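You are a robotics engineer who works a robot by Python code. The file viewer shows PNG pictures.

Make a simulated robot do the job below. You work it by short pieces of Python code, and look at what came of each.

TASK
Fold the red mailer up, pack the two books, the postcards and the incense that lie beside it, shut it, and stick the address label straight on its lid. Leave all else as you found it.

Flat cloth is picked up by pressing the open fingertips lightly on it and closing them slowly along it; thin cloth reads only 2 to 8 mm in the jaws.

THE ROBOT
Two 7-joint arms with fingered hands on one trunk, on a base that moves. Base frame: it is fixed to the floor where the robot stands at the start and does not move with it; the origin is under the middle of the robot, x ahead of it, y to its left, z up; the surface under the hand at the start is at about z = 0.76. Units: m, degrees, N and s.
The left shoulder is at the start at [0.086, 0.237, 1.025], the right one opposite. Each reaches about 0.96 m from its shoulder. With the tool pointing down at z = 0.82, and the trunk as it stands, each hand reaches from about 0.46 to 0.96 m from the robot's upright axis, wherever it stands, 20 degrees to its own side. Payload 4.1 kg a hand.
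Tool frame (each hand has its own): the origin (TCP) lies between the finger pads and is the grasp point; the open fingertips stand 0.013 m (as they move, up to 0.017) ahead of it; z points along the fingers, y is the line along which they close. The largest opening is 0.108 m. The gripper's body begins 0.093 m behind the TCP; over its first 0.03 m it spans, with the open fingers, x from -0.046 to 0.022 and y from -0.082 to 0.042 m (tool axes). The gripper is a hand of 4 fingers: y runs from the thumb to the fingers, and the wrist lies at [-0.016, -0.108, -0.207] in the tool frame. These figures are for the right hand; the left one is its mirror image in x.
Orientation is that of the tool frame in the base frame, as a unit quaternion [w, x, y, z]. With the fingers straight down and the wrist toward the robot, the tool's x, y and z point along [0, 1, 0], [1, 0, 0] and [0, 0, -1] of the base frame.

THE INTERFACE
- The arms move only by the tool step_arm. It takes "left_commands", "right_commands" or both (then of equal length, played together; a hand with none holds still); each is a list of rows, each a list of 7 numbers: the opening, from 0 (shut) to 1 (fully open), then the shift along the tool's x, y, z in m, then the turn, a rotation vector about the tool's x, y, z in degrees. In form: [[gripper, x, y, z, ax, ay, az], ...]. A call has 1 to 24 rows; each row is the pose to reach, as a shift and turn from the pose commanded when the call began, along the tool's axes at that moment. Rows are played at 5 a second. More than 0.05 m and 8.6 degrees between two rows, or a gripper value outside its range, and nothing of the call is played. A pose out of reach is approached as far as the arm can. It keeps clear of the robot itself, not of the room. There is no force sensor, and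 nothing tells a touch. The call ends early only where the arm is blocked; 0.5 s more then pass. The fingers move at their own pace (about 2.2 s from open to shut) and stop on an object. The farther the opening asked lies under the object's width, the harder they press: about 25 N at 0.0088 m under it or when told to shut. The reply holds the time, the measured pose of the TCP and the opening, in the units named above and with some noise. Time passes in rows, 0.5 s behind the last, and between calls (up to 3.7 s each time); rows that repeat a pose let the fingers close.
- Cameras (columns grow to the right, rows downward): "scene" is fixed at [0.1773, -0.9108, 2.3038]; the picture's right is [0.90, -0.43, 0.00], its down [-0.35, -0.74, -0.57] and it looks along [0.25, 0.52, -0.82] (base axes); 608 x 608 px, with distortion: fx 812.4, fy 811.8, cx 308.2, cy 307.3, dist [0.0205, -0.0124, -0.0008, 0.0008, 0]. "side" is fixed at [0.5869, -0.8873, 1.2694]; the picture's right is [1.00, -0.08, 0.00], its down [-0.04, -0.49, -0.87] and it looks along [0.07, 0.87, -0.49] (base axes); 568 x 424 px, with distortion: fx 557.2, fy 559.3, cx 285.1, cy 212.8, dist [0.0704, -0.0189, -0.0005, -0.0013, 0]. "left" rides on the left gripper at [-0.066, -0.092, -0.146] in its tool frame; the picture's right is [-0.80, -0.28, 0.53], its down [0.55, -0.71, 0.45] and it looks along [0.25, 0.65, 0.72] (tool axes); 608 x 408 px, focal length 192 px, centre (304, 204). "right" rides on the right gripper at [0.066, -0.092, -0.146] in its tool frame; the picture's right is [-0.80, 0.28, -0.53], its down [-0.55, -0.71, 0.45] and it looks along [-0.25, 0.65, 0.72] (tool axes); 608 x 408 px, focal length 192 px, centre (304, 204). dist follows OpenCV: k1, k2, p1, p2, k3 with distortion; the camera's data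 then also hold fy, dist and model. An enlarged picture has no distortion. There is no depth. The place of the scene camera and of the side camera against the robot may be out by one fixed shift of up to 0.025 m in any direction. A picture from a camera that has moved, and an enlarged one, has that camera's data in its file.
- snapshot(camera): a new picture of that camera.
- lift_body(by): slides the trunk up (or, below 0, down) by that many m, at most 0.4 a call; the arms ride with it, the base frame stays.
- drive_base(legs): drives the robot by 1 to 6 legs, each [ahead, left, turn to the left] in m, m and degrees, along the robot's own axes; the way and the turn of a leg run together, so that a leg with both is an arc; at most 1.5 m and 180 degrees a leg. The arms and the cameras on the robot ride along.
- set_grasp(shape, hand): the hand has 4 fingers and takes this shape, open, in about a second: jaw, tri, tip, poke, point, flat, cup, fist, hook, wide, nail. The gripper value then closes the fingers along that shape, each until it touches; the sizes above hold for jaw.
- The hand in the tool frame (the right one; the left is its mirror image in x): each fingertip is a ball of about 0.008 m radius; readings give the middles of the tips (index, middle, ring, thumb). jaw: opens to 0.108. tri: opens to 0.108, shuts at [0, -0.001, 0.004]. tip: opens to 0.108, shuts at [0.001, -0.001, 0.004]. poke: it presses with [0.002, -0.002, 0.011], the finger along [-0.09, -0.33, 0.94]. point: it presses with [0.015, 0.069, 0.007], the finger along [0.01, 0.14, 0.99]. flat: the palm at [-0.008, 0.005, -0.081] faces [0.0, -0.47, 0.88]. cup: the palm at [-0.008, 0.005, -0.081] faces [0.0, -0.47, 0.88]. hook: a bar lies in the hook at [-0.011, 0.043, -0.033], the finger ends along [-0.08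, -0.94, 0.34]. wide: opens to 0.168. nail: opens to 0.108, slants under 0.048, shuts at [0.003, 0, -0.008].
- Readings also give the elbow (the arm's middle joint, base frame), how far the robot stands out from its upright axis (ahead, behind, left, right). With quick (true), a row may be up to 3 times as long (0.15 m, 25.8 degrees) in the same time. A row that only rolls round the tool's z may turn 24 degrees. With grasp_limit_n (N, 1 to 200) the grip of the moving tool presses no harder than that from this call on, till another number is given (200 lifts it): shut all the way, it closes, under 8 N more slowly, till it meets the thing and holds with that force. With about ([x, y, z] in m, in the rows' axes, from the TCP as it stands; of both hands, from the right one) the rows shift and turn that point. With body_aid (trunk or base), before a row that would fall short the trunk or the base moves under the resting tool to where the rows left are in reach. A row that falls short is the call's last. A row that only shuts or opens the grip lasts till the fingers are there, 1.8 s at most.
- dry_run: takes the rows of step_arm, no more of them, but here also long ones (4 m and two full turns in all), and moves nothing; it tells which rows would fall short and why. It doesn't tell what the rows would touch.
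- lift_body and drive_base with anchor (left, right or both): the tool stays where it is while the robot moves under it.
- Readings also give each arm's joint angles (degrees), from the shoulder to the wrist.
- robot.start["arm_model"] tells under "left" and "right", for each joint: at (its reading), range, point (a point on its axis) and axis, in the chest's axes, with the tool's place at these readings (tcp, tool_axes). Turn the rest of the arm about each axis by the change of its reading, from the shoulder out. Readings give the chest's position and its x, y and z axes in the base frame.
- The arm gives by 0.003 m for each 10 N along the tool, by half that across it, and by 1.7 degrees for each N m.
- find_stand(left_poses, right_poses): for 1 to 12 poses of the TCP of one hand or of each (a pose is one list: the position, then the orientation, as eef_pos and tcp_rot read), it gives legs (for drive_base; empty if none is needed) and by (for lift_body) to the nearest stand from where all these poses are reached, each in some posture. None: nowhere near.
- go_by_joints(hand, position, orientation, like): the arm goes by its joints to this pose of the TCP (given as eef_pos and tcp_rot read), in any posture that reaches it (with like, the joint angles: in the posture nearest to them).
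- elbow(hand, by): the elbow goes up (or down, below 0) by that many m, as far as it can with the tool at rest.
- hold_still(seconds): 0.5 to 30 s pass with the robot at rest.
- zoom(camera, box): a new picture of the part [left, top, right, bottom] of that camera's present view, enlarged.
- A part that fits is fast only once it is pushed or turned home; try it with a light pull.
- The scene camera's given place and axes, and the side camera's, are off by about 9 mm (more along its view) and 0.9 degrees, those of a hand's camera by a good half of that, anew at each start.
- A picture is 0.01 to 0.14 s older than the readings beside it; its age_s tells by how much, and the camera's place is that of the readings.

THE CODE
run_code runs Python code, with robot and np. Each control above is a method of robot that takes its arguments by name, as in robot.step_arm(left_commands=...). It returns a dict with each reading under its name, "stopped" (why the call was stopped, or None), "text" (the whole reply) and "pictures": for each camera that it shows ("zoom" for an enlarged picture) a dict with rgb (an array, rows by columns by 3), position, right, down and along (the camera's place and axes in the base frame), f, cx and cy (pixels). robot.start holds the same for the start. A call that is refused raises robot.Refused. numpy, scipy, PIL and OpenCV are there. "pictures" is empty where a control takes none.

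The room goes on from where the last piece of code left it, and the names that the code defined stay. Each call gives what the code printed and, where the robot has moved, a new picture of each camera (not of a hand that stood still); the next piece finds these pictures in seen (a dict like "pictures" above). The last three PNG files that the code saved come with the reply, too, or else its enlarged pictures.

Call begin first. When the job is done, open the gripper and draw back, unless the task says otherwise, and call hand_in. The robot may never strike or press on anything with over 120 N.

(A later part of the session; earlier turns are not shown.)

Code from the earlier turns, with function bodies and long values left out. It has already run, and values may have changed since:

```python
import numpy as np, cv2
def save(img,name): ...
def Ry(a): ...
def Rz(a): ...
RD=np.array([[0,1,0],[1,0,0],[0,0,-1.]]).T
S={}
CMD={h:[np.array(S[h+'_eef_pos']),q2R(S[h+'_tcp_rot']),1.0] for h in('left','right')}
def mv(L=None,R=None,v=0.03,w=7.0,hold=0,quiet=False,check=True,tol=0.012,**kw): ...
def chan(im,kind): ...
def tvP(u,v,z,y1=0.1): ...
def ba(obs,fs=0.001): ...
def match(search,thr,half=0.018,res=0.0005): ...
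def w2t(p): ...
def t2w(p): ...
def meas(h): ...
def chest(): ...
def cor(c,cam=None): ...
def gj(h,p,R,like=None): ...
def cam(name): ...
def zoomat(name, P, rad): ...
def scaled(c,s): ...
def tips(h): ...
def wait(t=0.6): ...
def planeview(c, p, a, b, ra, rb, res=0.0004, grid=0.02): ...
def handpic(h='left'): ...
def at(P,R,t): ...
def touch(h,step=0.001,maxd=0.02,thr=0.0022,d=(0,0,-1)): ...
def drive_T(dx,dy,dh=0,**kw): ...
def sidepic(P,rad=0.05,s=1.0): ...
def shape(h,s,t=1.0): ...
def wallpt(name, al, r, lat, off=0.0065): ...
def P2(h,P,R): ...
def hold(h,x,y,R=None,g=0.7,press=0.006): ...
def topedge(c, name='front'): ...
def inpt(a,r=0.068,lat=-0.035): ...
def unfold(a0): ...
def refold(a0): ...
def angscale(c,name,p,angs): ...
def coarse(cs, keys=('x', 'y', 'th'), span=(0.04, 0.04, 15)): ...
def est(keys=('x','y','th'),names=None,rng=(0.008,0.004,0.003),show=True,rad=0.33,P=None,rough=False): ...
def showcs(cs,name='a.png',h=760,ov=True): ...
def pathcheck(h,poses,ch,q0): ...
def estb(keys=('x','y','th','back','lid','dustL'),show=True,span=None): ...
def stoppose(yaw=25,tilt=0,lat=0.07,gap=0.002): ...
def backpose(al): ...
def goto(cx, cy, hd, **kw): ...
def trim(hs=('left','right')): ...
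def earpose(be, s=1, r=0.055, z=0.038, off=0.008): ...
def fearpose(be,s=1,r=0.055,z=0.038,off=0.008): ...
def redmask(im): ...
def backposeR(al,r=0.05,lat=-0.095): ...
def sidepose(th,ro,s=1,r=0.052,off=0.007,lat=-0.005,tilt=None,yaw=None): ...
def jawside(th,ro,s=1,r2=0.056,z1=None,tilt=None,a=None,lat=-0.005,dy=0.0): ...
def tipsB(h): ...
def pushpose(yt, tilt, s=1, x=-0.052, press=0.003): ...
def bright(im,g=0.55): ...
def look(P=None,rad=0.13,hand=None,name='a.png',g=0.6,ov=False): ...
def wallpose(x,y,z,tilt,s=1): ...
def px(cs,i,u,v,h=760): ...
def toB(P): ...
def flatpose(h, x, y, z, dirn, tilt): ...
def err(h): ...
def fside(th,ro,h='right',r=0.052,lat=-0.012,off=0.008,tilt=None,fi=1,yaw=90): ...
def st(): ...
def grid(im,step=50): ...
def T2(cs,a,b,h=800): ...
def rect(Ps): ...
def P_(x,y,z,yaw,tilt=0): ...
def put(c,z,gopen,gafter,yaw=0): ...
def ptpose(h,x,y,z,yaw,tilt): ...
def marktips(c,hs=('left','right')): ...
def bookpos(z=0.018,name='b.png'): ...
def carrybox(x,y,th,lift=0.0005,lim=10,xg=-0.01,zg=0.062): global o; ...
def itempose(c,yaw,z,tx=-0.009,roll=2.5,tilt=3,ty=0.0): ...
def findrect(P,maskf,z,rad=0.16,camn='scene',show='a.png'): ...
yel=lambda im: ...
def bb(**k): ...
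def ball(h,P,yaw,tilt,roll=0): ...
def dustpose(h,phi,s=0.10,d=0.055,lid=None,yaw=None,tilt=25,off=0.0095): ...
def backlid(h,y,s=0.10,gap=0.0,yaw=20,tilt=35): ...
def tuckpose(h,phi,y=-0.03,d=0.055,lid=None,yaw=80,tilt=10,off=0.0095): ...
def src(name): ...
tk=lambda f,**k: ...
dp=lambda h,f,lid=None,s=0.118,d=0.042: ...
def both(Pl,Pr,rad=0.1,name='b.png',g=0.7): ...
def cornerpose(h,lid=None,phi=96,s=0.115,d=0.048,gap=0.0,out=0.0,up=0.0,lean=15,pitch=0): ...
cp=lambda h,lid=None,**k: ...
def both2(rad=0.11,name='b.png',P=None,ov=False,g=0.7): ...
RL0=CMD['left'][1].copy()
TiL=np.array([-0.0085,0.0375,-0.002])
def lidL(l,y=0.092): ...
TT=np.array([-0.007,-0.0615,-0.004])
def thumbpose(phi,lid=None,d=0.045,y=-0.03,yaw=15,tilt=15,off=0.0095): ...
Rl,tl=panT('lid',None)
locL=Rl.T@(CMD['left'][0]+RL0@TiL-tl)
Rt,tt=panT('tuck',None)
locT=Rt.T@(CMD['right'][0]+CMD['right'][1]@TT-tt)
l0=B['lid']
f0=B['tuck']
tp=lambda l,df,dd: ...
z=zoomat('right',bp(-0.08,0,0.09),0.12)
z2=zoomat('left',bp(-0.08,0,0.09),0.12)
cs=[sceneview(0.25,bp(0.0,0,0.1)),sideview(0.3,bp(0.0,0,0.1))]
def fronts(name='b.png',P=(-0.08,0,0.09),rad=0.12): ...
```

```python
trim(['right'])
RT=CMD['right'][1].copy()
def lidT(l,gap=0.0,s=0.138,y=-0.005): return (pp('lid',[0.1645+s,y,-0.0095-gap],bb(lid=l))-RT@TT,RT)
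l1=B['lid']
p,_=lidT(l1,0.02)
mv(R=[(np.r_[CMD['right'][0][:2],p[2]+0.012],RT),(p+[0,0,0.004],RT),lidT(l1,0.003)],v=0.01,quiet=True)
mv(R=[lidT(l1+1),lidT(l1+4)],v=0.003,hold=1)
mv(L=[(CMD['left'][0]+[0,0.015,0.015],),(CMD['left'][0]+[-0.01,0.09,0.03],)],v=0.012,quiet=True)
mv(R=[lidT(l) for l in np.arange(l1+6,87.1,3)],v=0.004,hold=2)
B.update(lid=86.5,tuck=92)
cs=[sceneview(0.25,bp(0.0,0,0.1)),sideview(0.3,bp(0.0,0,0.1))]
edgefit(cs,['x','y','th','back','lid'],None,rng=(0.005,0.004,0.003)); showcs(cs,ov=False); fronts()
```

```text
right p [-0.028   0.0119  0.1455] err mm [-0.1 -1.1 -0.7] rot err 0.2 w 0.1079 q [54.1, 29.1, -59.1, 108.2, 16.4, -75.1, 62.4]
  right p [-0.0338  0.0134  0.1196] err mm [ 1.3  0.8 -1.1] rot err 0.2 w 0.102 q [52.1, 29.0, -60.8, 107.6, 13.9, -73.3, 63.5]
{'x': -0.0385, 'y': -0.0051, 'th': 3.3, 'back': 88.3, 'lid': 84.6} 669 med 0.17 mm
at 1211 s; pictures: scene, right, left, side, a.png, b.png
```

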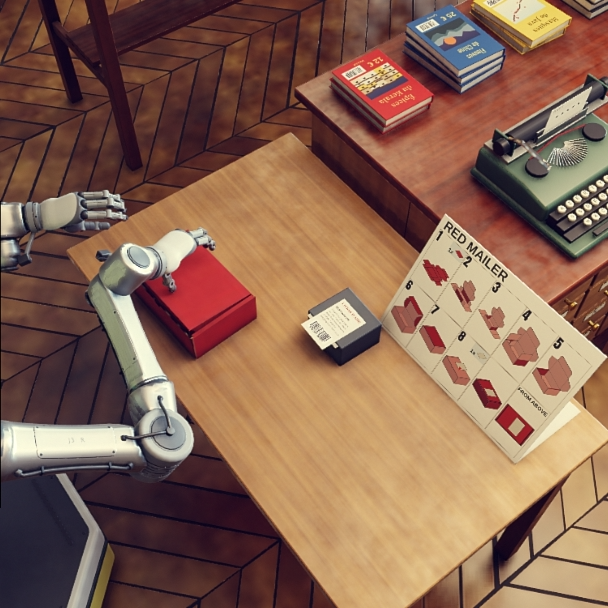

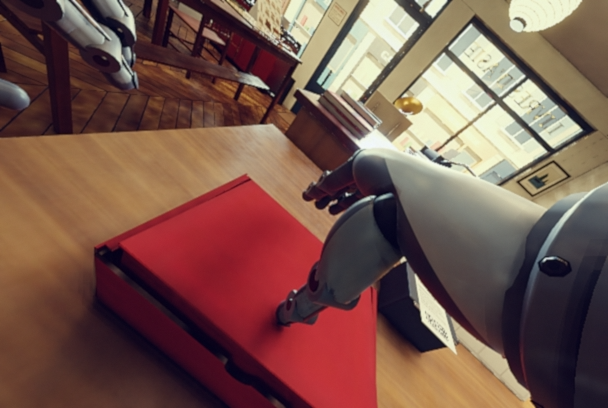

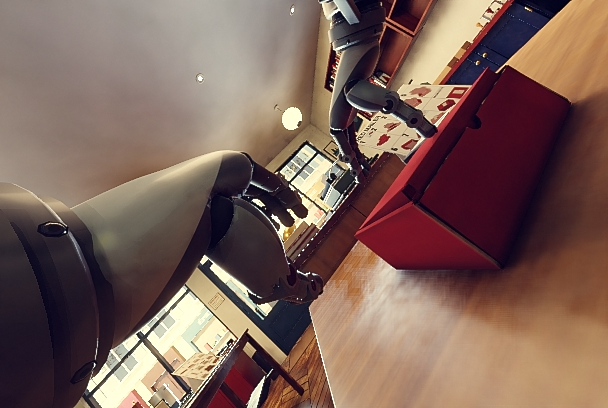

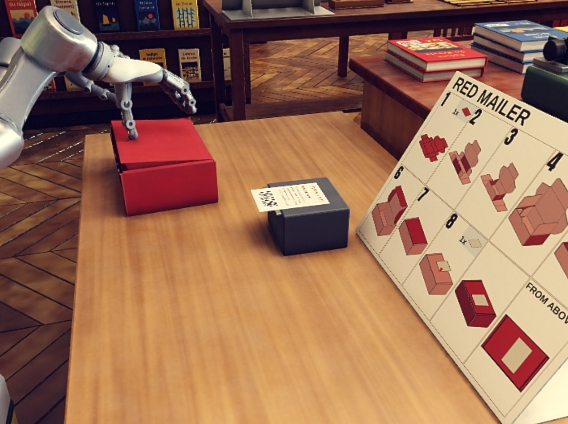

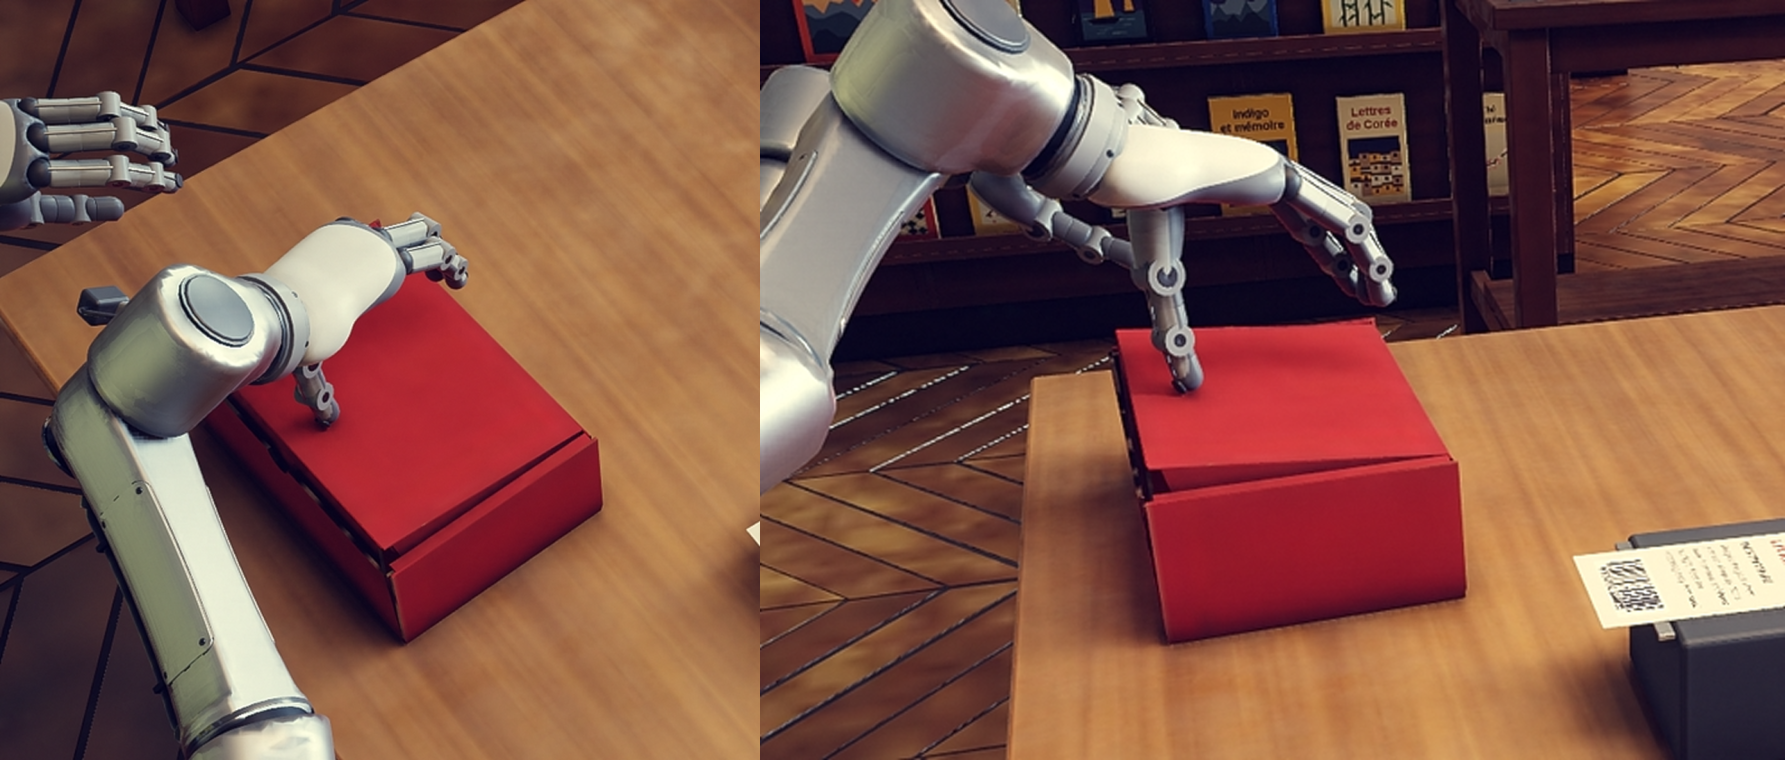

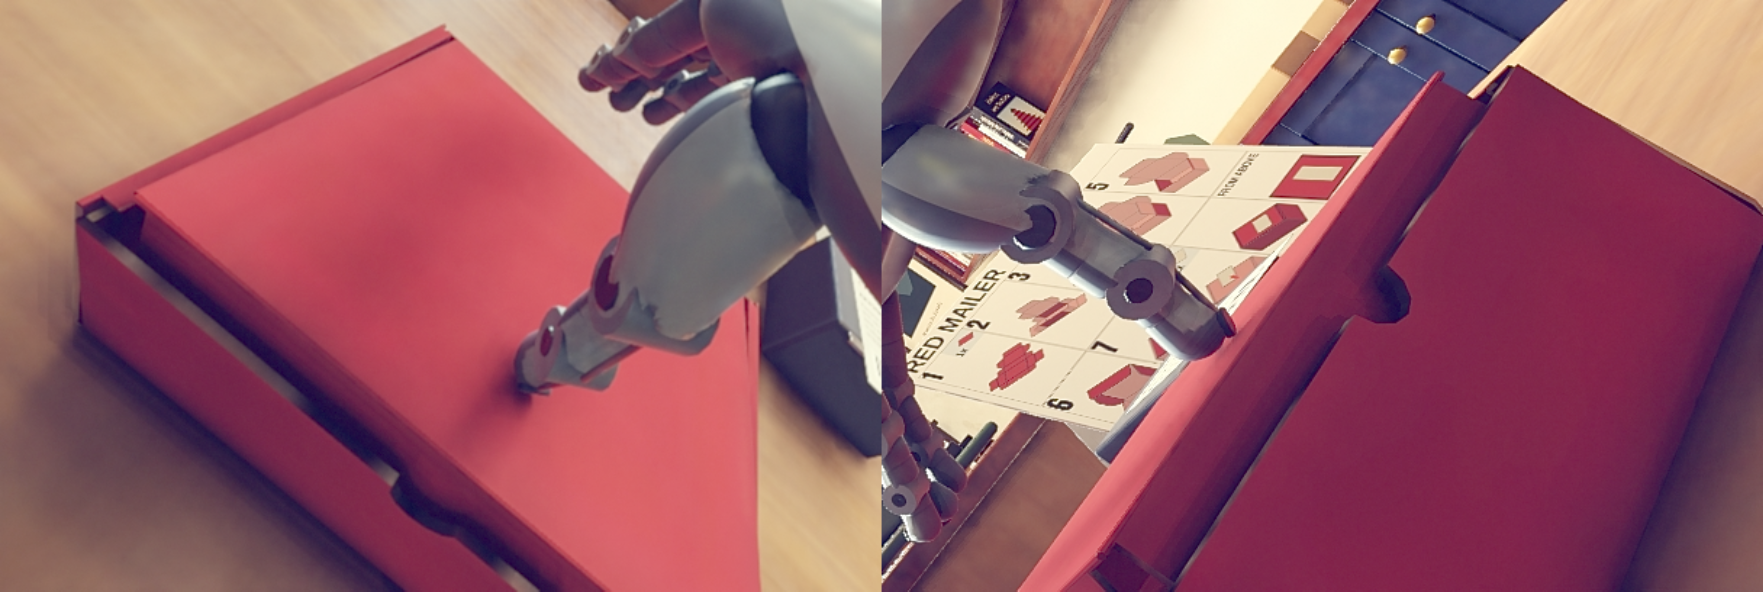

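```python
for l in (88,90,92,93.3,94.5):
    mv(R=[lidT(l)],v=0.003,hold=2,quiet=True); e=err('right'); print(l,e,np.round(toB(tips('right')[3]),4))
    if e[2]>3.5: break
B.update(lid=92,tuck=90)
cs=[sceneview(0.25,bp(0.0,0,0.1)),sideview(0.3,bp(0.0,0,0.1))]
edgefit(cs,['x','y','th','back','lid'],None,rng=(0.005,0.004,0.003)); showcs(cs,ov=False); fronts()
```

```text
88 [ 0.3 -0.  -0.9] [-0.046  -0.0032  0.0964]
90 [ 0.6 -0.7 -2.4] [-0.047  -0.0045  0.0914]
92 [ 0.2 -0.5 -1.5] [-0.0478 -0.0042  0.0874]
93.3 [ 0.  -1.   2.2] [-0.0477 -0.0041  0.0873]
94.5 [ 0.2 -0.8  4.6] [-0.0478 -0.004   0.0873]
{'x': -0.0384, 'y': -0.0051, 'th': 3.3, 'back': 88.5, 'lid': 92.0} 635 med 0.21 mm
at 1219 s; pictures: scene, right, side, a.png, b.png
```

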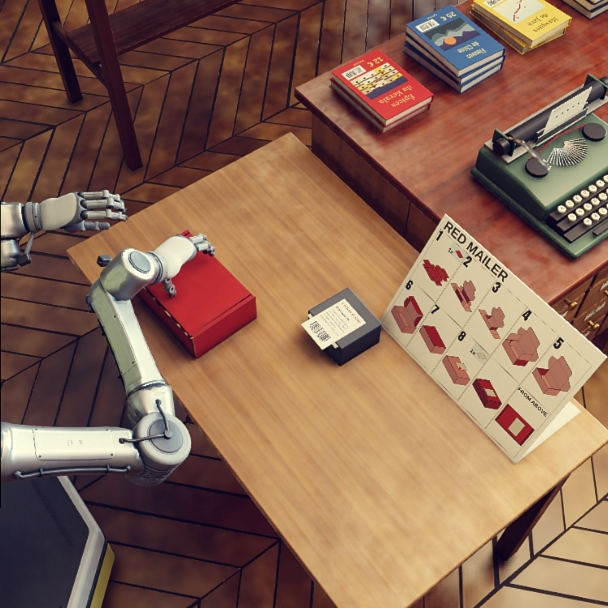

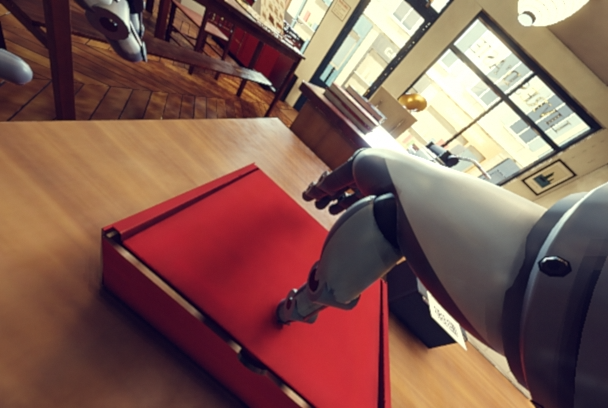

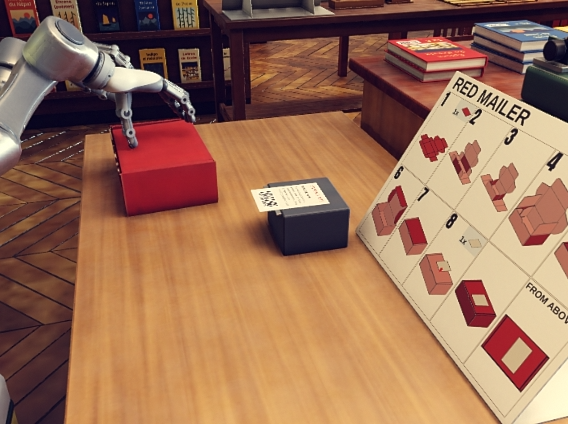

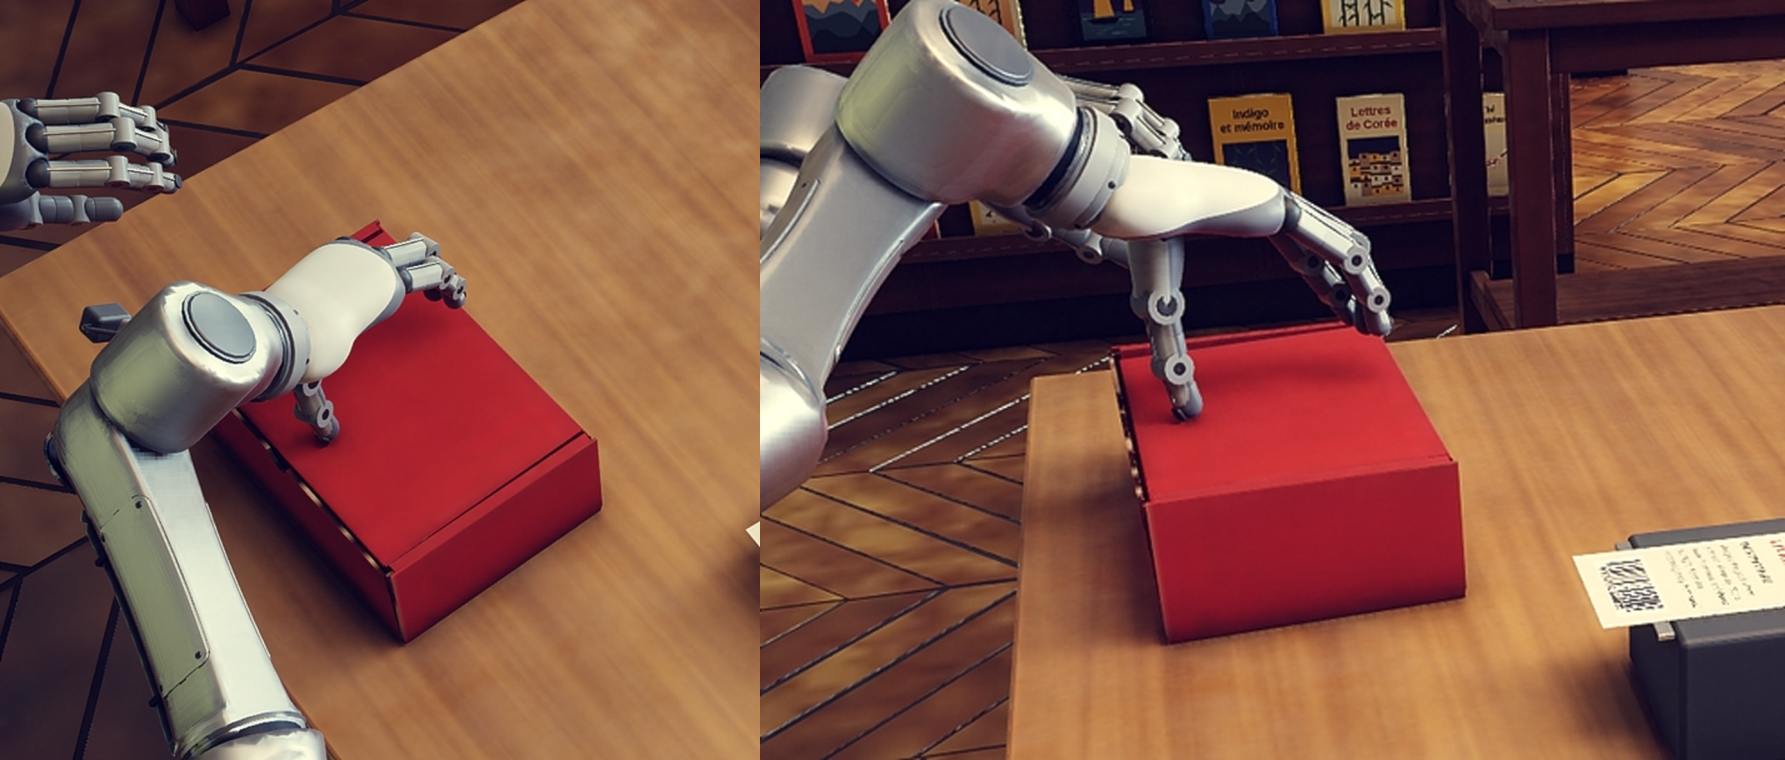

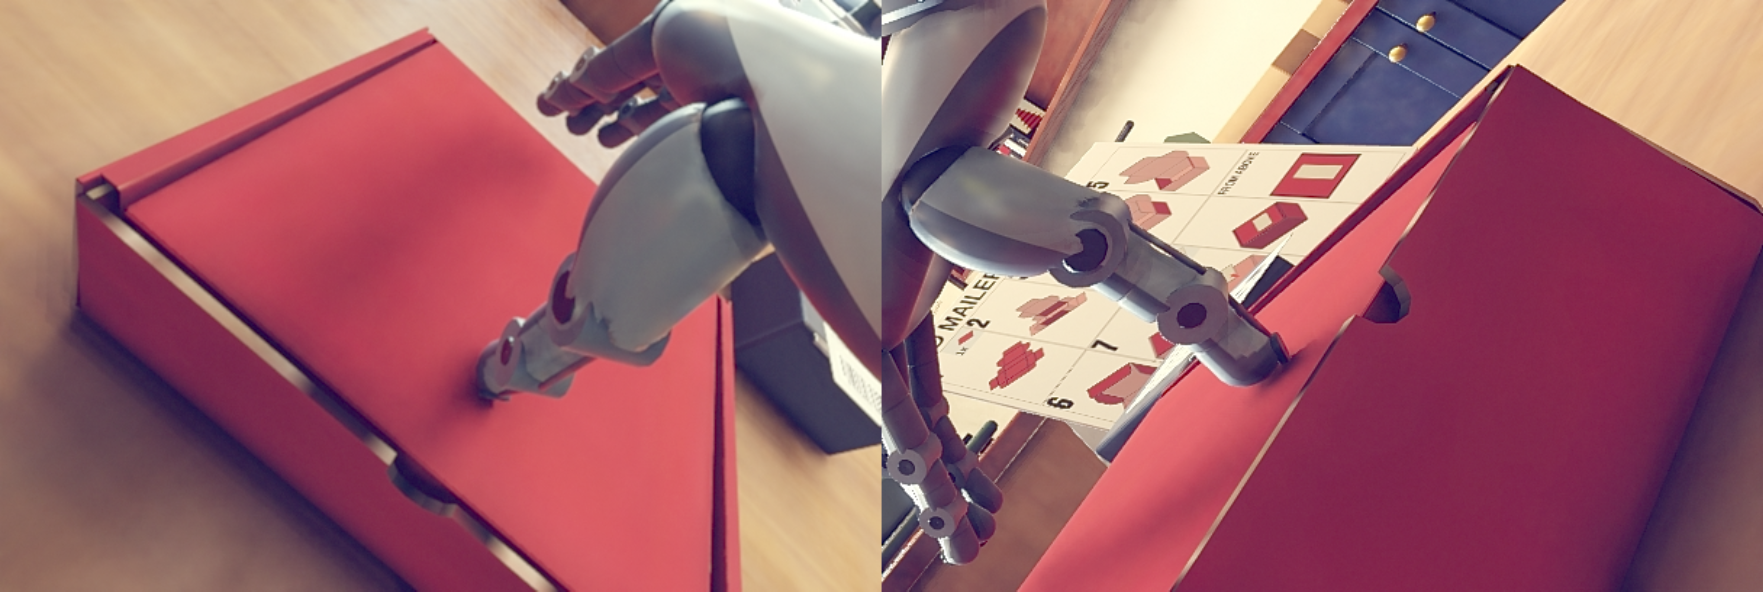

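```python
wait(3)
mv(R=[lidT(92,0.0),lidT(92,0.012)],v=0.002,hold=2)
for k in range(3):
    cs=[sceneview(0.25,bp(0.0,0,0.1)),sideview(0.3,bp(0.0,0,0.1))]
    coarse(cs,keys=('lid',),span=[4]); edgefit(cs,['back','lid'],None,rng=(0.004,0.003,0.002))
    if k<2: wait(8)
showcs(cs,ov=False); fronts()
```

```text
right p [-0.0371  0.0133  0.114 ] err mm [ 0.2  0.8 -2.4] rot err 0.2 w 0.1058 q [51.1, 28.7, -60.7, 107.9, 12.8, -73.3, 63.4]
{'back': 88.5, 'lid': 86.0} 630 med 0.20 mm
{'back': 88.5, 'lid': 85.9} 632 med 0.19 mm
{'back': 88.5, 'lid': 85.9} 626 med 0.18 mm
at 1242 s; pictures: scene, right, side, a.png, b.png
```

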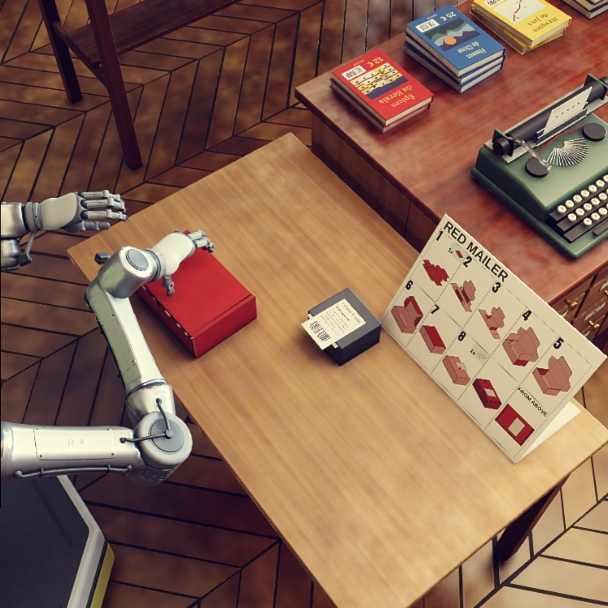

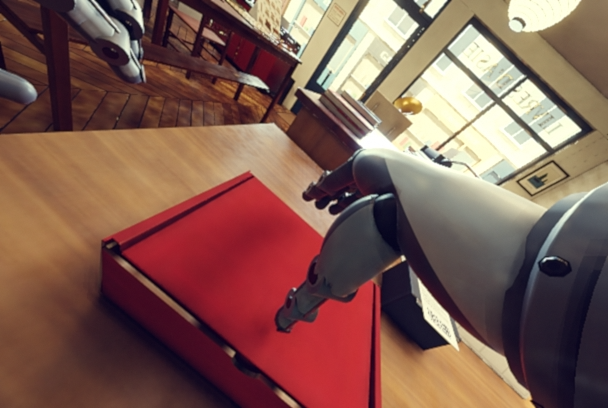

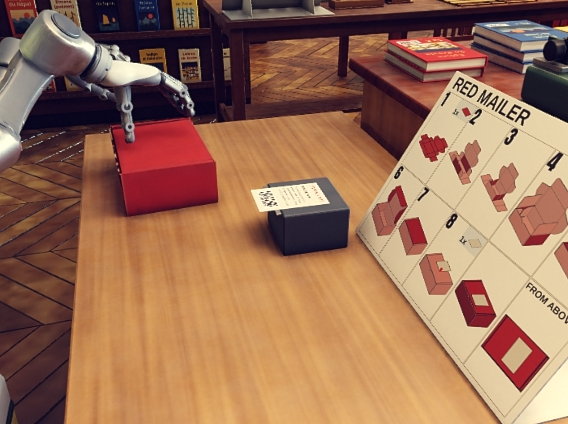

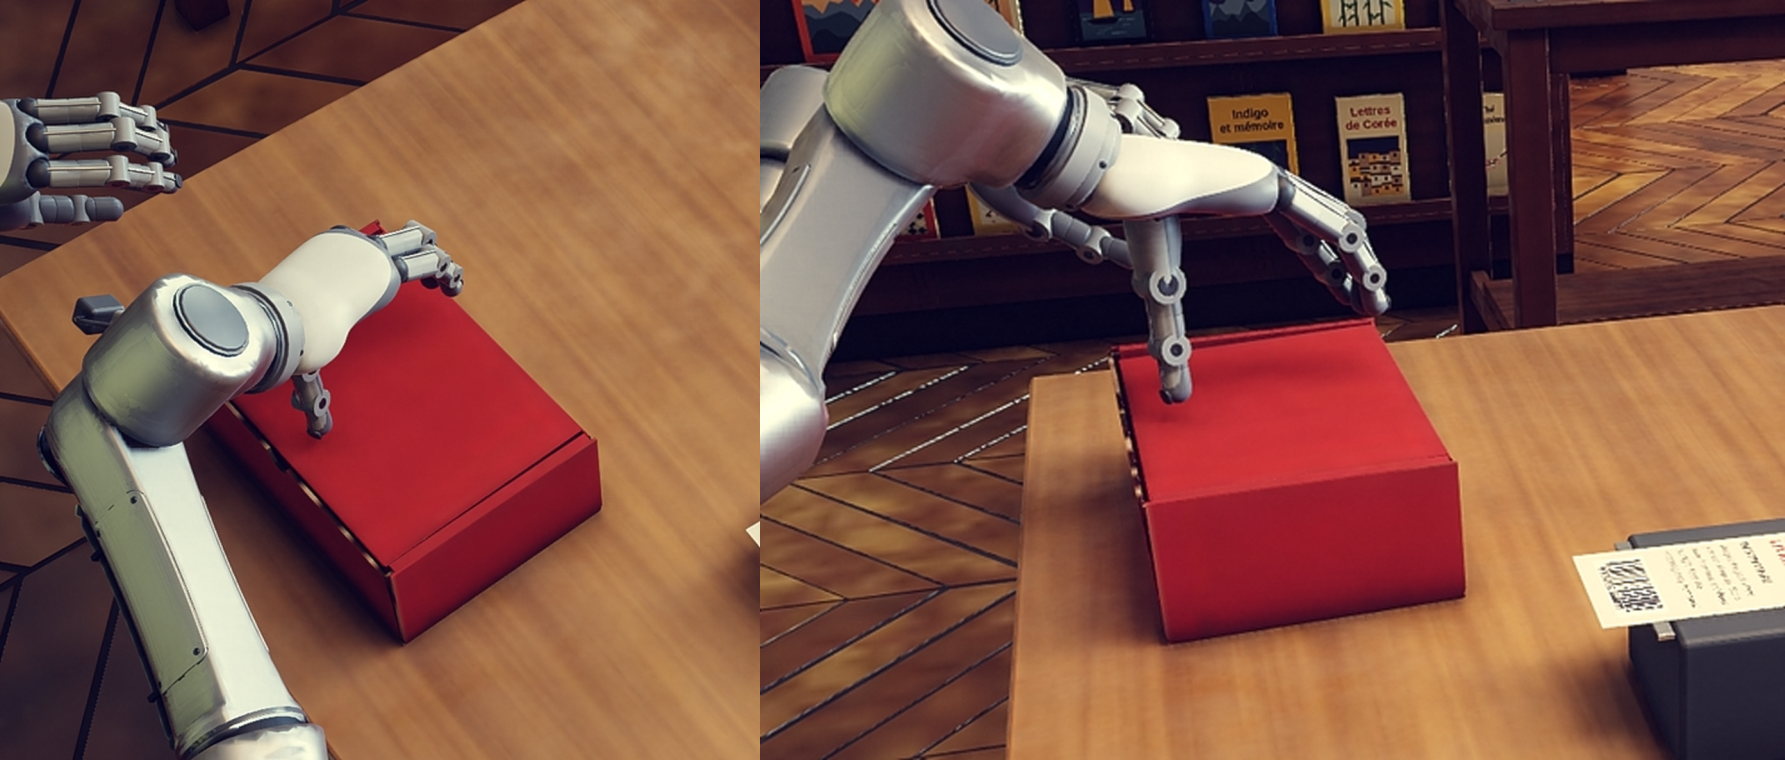

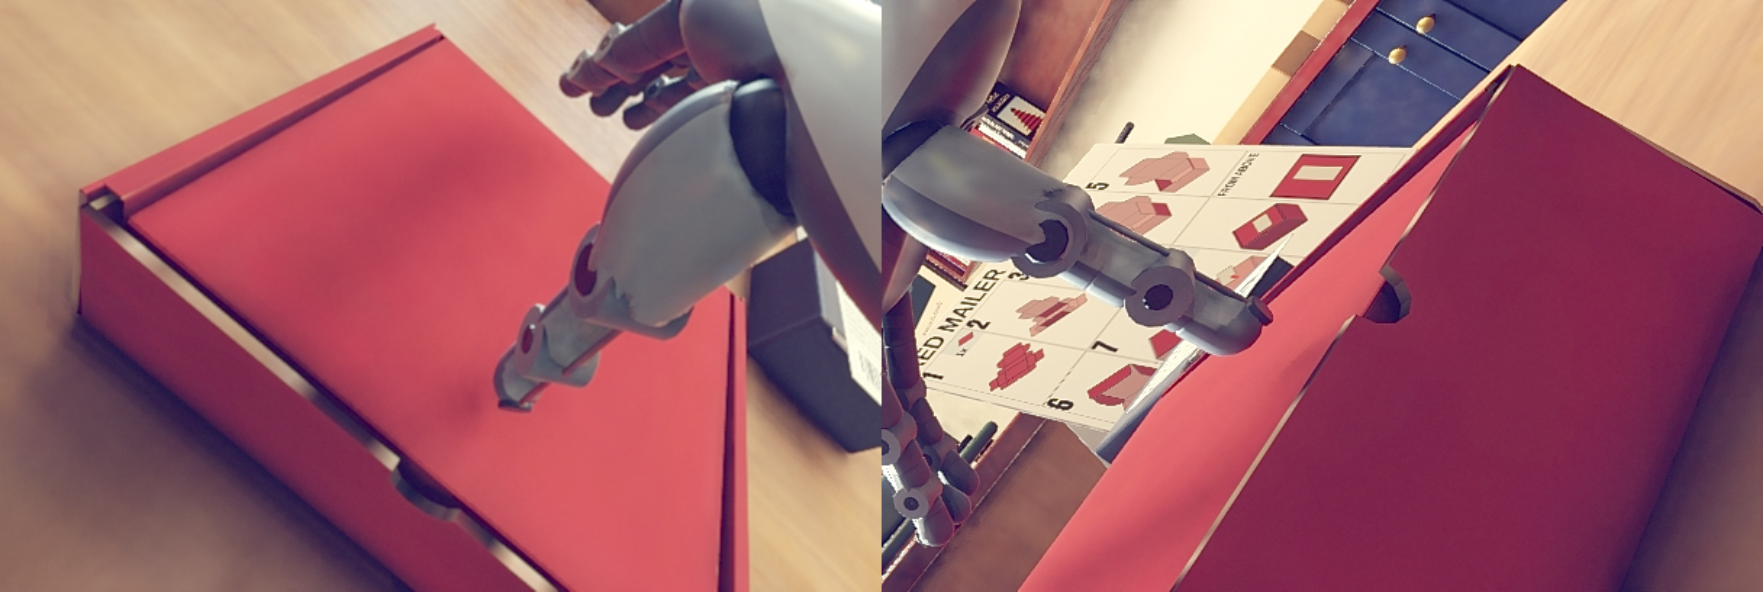

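```python
B.update(lid=92,back=88.5)
RT2=bR(Rz(12)@Ry(-22)@RD)
tR=lambda x,z: (bp(x,-0.04,z)-RT2@TT,RT2)
RL2=bR(Rz(-30)@Ry(15)@RD); TiL1=np.array([-0.009,0.0615,-0.002])
iL=lambda x,z: (bp(x,0.045,z)-RL2@TiL1,RL2,1.0)
PR=[tR(-0.09,0.115),tR(-0.115,0.105),tR(-0.112,0.070)]
PL=[(np.array([-0.06,0.22,0.22]),Rz(-35)@Ry(-15)@RD,1.0),iL(0.112,0.14),iL(0.108,0.10),iL(0.102,0.070)]
print(pathcheck('left',PL,chest(),S['left_joint angles']),pathcheck('right',PR,chest(),S['right_joint angles']))
mv(R=PR,v=0.012,quiet=True)
mv(L=PL[:2],v=0.02,quiet=True); mv(L=PL[2:],v=0.01,hold=2); trim()
print(np.round(toB(tips('left')),4),np.round(toB(tips('right')),4))
cs=look(P=bp(0.0,0.0,0.09),rad=0.17,g=0.7)
```

```text
([21, 49, 51, 52], array([ 74.,  39., -77.,  87.,  68., -63.,  41.])) ([25, 23, 27], array([ 34.,  28., -56., 117.,  -5., -74.,  61.]))
  left p [0.0102 0.0815 0.0836] err mm [-1.1  0.8 -0.4] rot err 0.3 w 0.1044 q [62.2, 32.9, -56.6, 86.5, 56.2, -76.9, 33.2]
[[0.1014 0.0453 0.0643]
 [0.111  0.0614 0.0637]
 [0.121  0.0762 0.0677]
 [0.0071 0.1188 0.0978]] [[-0.0004 -0.0021  0.1074]
 [ 0.0047 -0.0204  0.1077]
 [ 0.0078 -0.0365  0.1106]
 [-0.1087 -0.041   0.0638]]
at 1253 s; pictures: scene, right, left, side, a.png
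```

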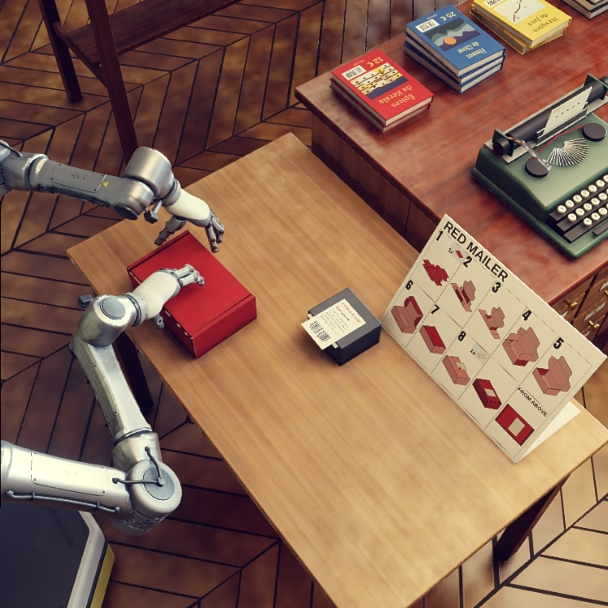

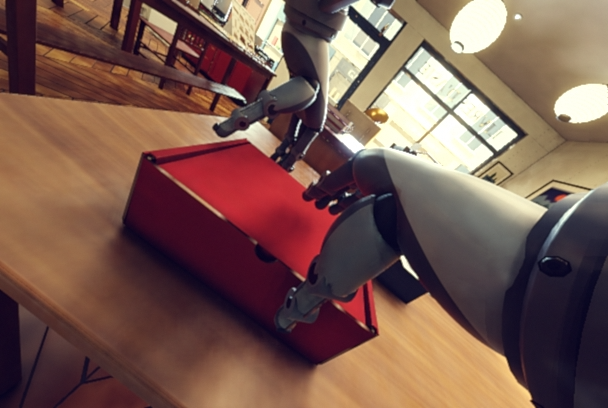

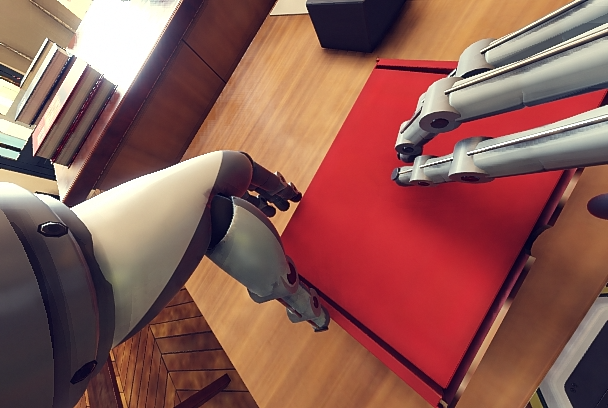

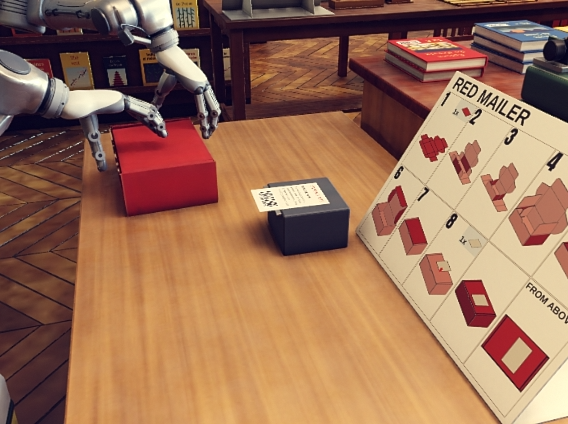

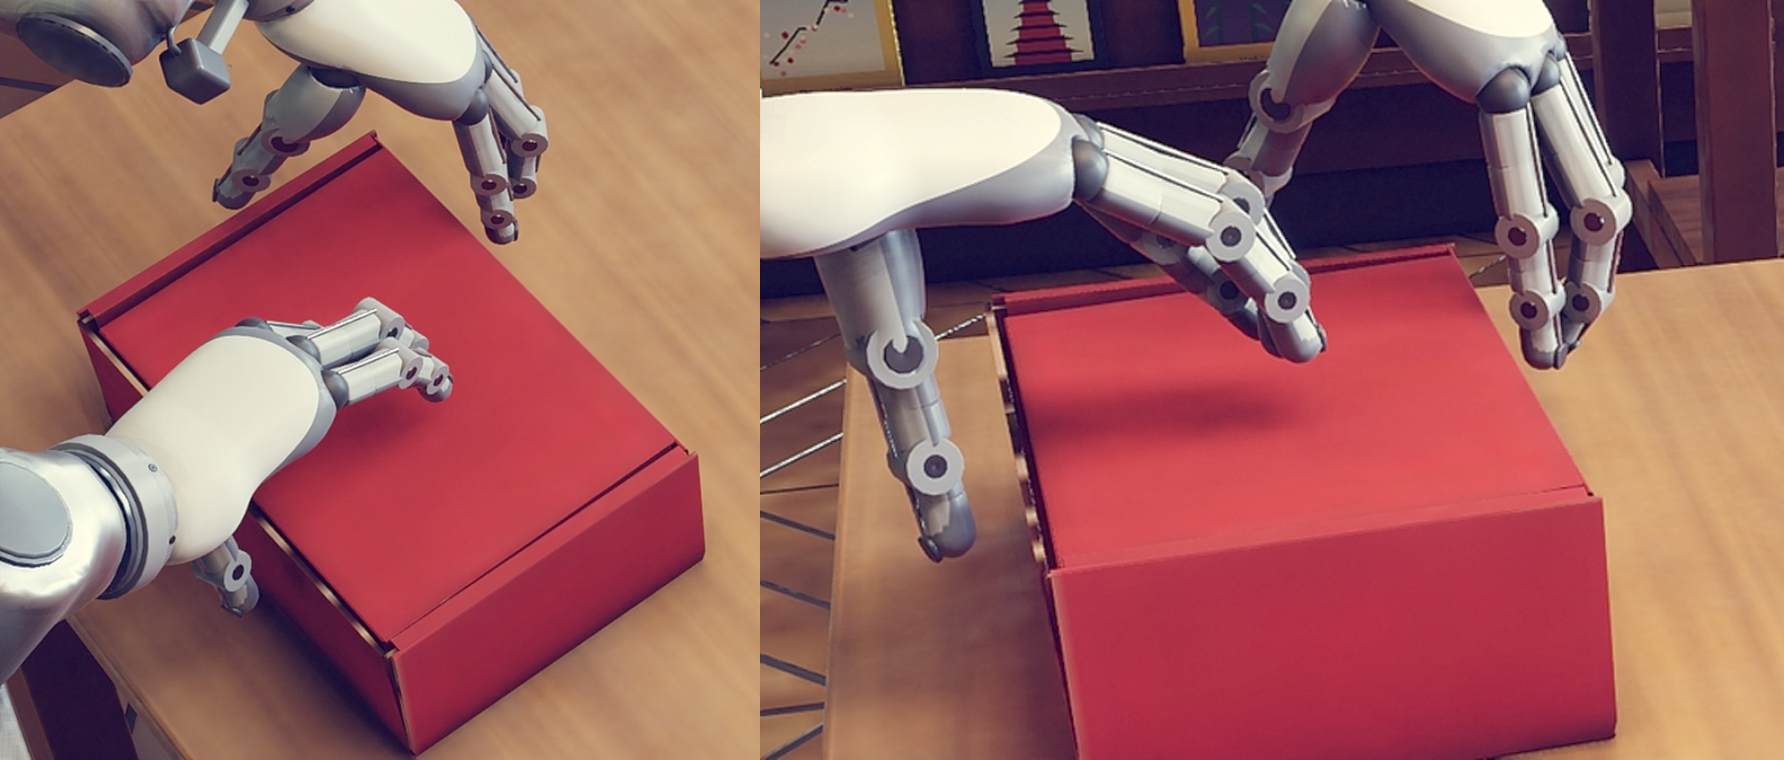

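```python
tR=lambda x,z: (bp(x,-0.022,z)-RT2@TT,RT2)
iL=lambda x,z: (bp(x,0.005,z)-RL2@TiL1,RL2,1.0)
mv(L=[iL(0.103,0.071)],R=[tR(-0.11,0.071)],v=0.01,quiet=True)
mv(L=[iL(0.096,0.071)],R=[tR(-0.101,0.071)],v=0.003,hold=1,quiet=True); print(err('left'),err('right'))
for xl,xr in ((0.094,-0.097),(0.093,-0.094),(0.092,-0.091),(0.091,-0.088)):
    mv(L=[iL(xl,0.071)],R=[tR(xr,0.071)],v=0.002,hold=1,quiet=True); print(xl,xr,err('left'),err('right'),np.round(toB(tips('left')[0]),4),np.round(toB(tips('right')[3]),4))
cs=look(P=bp(0.0,-0.02,0.07),rad=0.15,g=0.7)
z=zoomat('right',bp(-0.08,0.05,0.08),0.09); save(cv2.resize(bright(z['rgb'],0.6),None,fx=1.5,fy=1.5),'b.png')
```

```text
[ 0.2  0.3 -0.1] [ 0.4  1.4 -0.8]
0.094 -0.097 [ 0.2 -1.3  0. ] [ 0.1  1.2 -1.2] [0.0936 0.0042 0.0651] [-0.0945 -0.0203  0.0649]
0.093 -0.094 [-0.  -2.3  0.4] [-1.2  2.5 -0.2] [0.0924 0.0031 0.0655] [-0.0934 -0.0206  0.065 ]
0.092 -0.091 [-0.7 -0.8  0.4] [-1.1  0.5 -0.1] [0.0906 0.0044 0.0656] [-0.0914 -0.0221  0.065 ]
0.091 -0.088 [ 0.3 -0.8  0.7] [-2.3  0.7  0.5] [0.0907 0.0047 0.0657] [-0.0896 -0.0219  0.0657]
at 1260 s; pictures: scene, right, left, side, a.png, b.png
```

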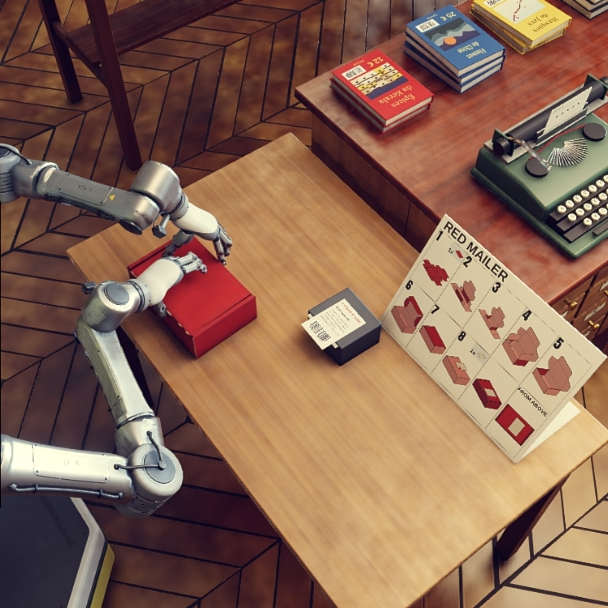

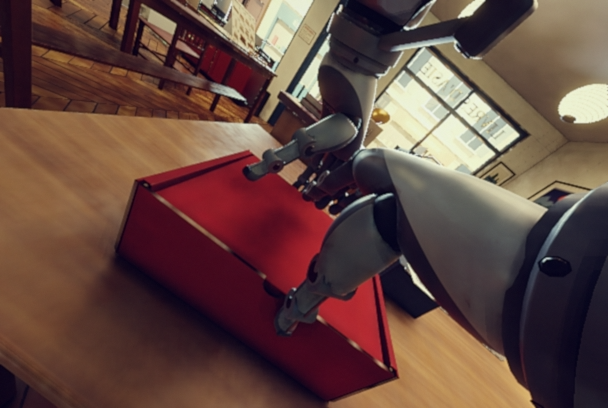

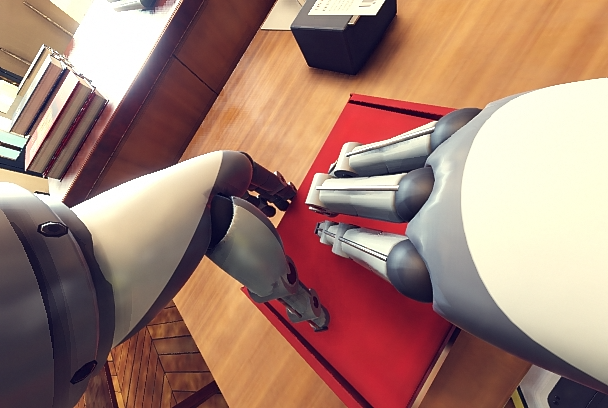

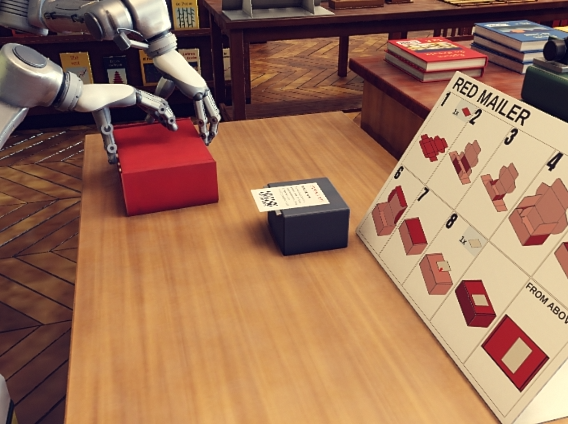

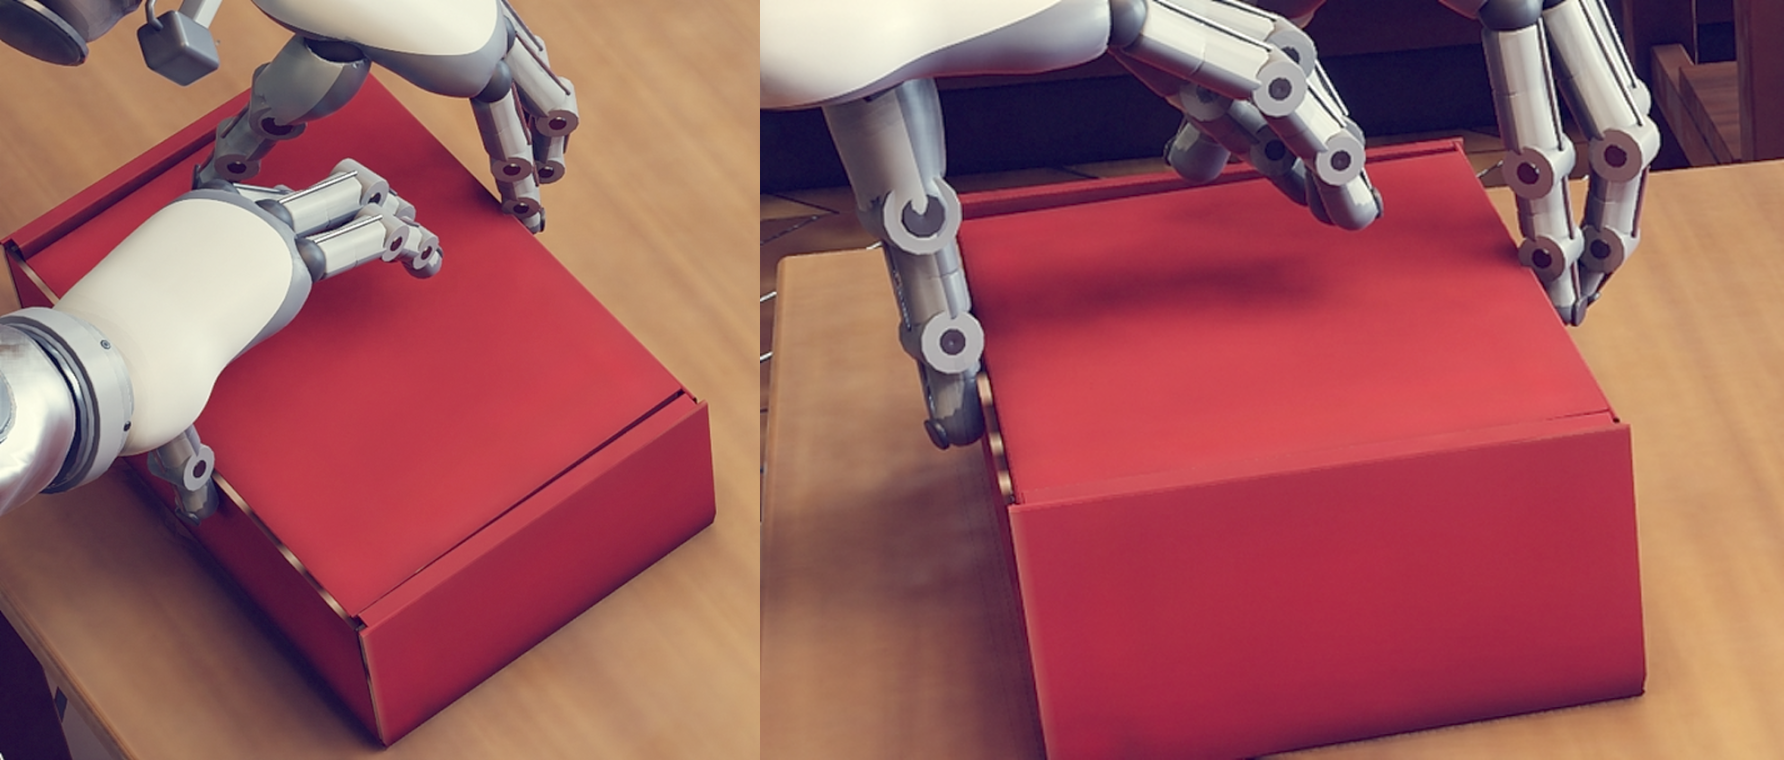

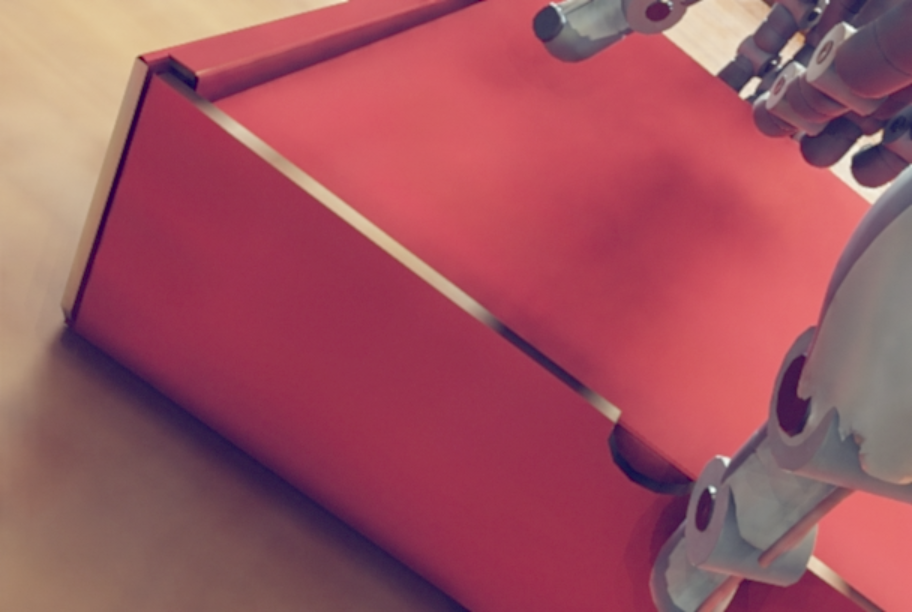

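```python
wait(2)
mv(L=[iL(0.092,0.071),iL(0.104,0.071)],R=[tR(-0.098,0.071),tR(-0.112,0.071)],v=0.002,hold=2,quiet=True)
z=zoomat('right',bp(-0.08,0.05,0.08),0.09); save(cv2.resize(bright(z['rgb'],0.6),None,fx=1.5,fy=1.5),'b.png')
mv(L=[iL(0.108,0.13),(np.array([-0.02,0.22,0.22]),Rz(-45)@Ry(0)@RD)],v=0.02,quiet=True)
mv(R=[tR(-0.115,0.12),(np.array([-0.08,-0.10,0.22]),Rz(20)@Ry(-15)@RD)],v=0.02,hold=2)
cs=look(P=bp(0.0,-0.02,0.07),rad=0.15,g=0.7)
```

```text
right p [-0.0809 -0.0979  0.2199] err mm [-0.9  2.1 -0.1] rot err 0.4 w 0.1056 q [50.8, 47.3, -49.8, 129.2, 27.9, -78.9, 60.1]
at 1270 s; pictures: scene, right, left, side, b.png, a.png
```

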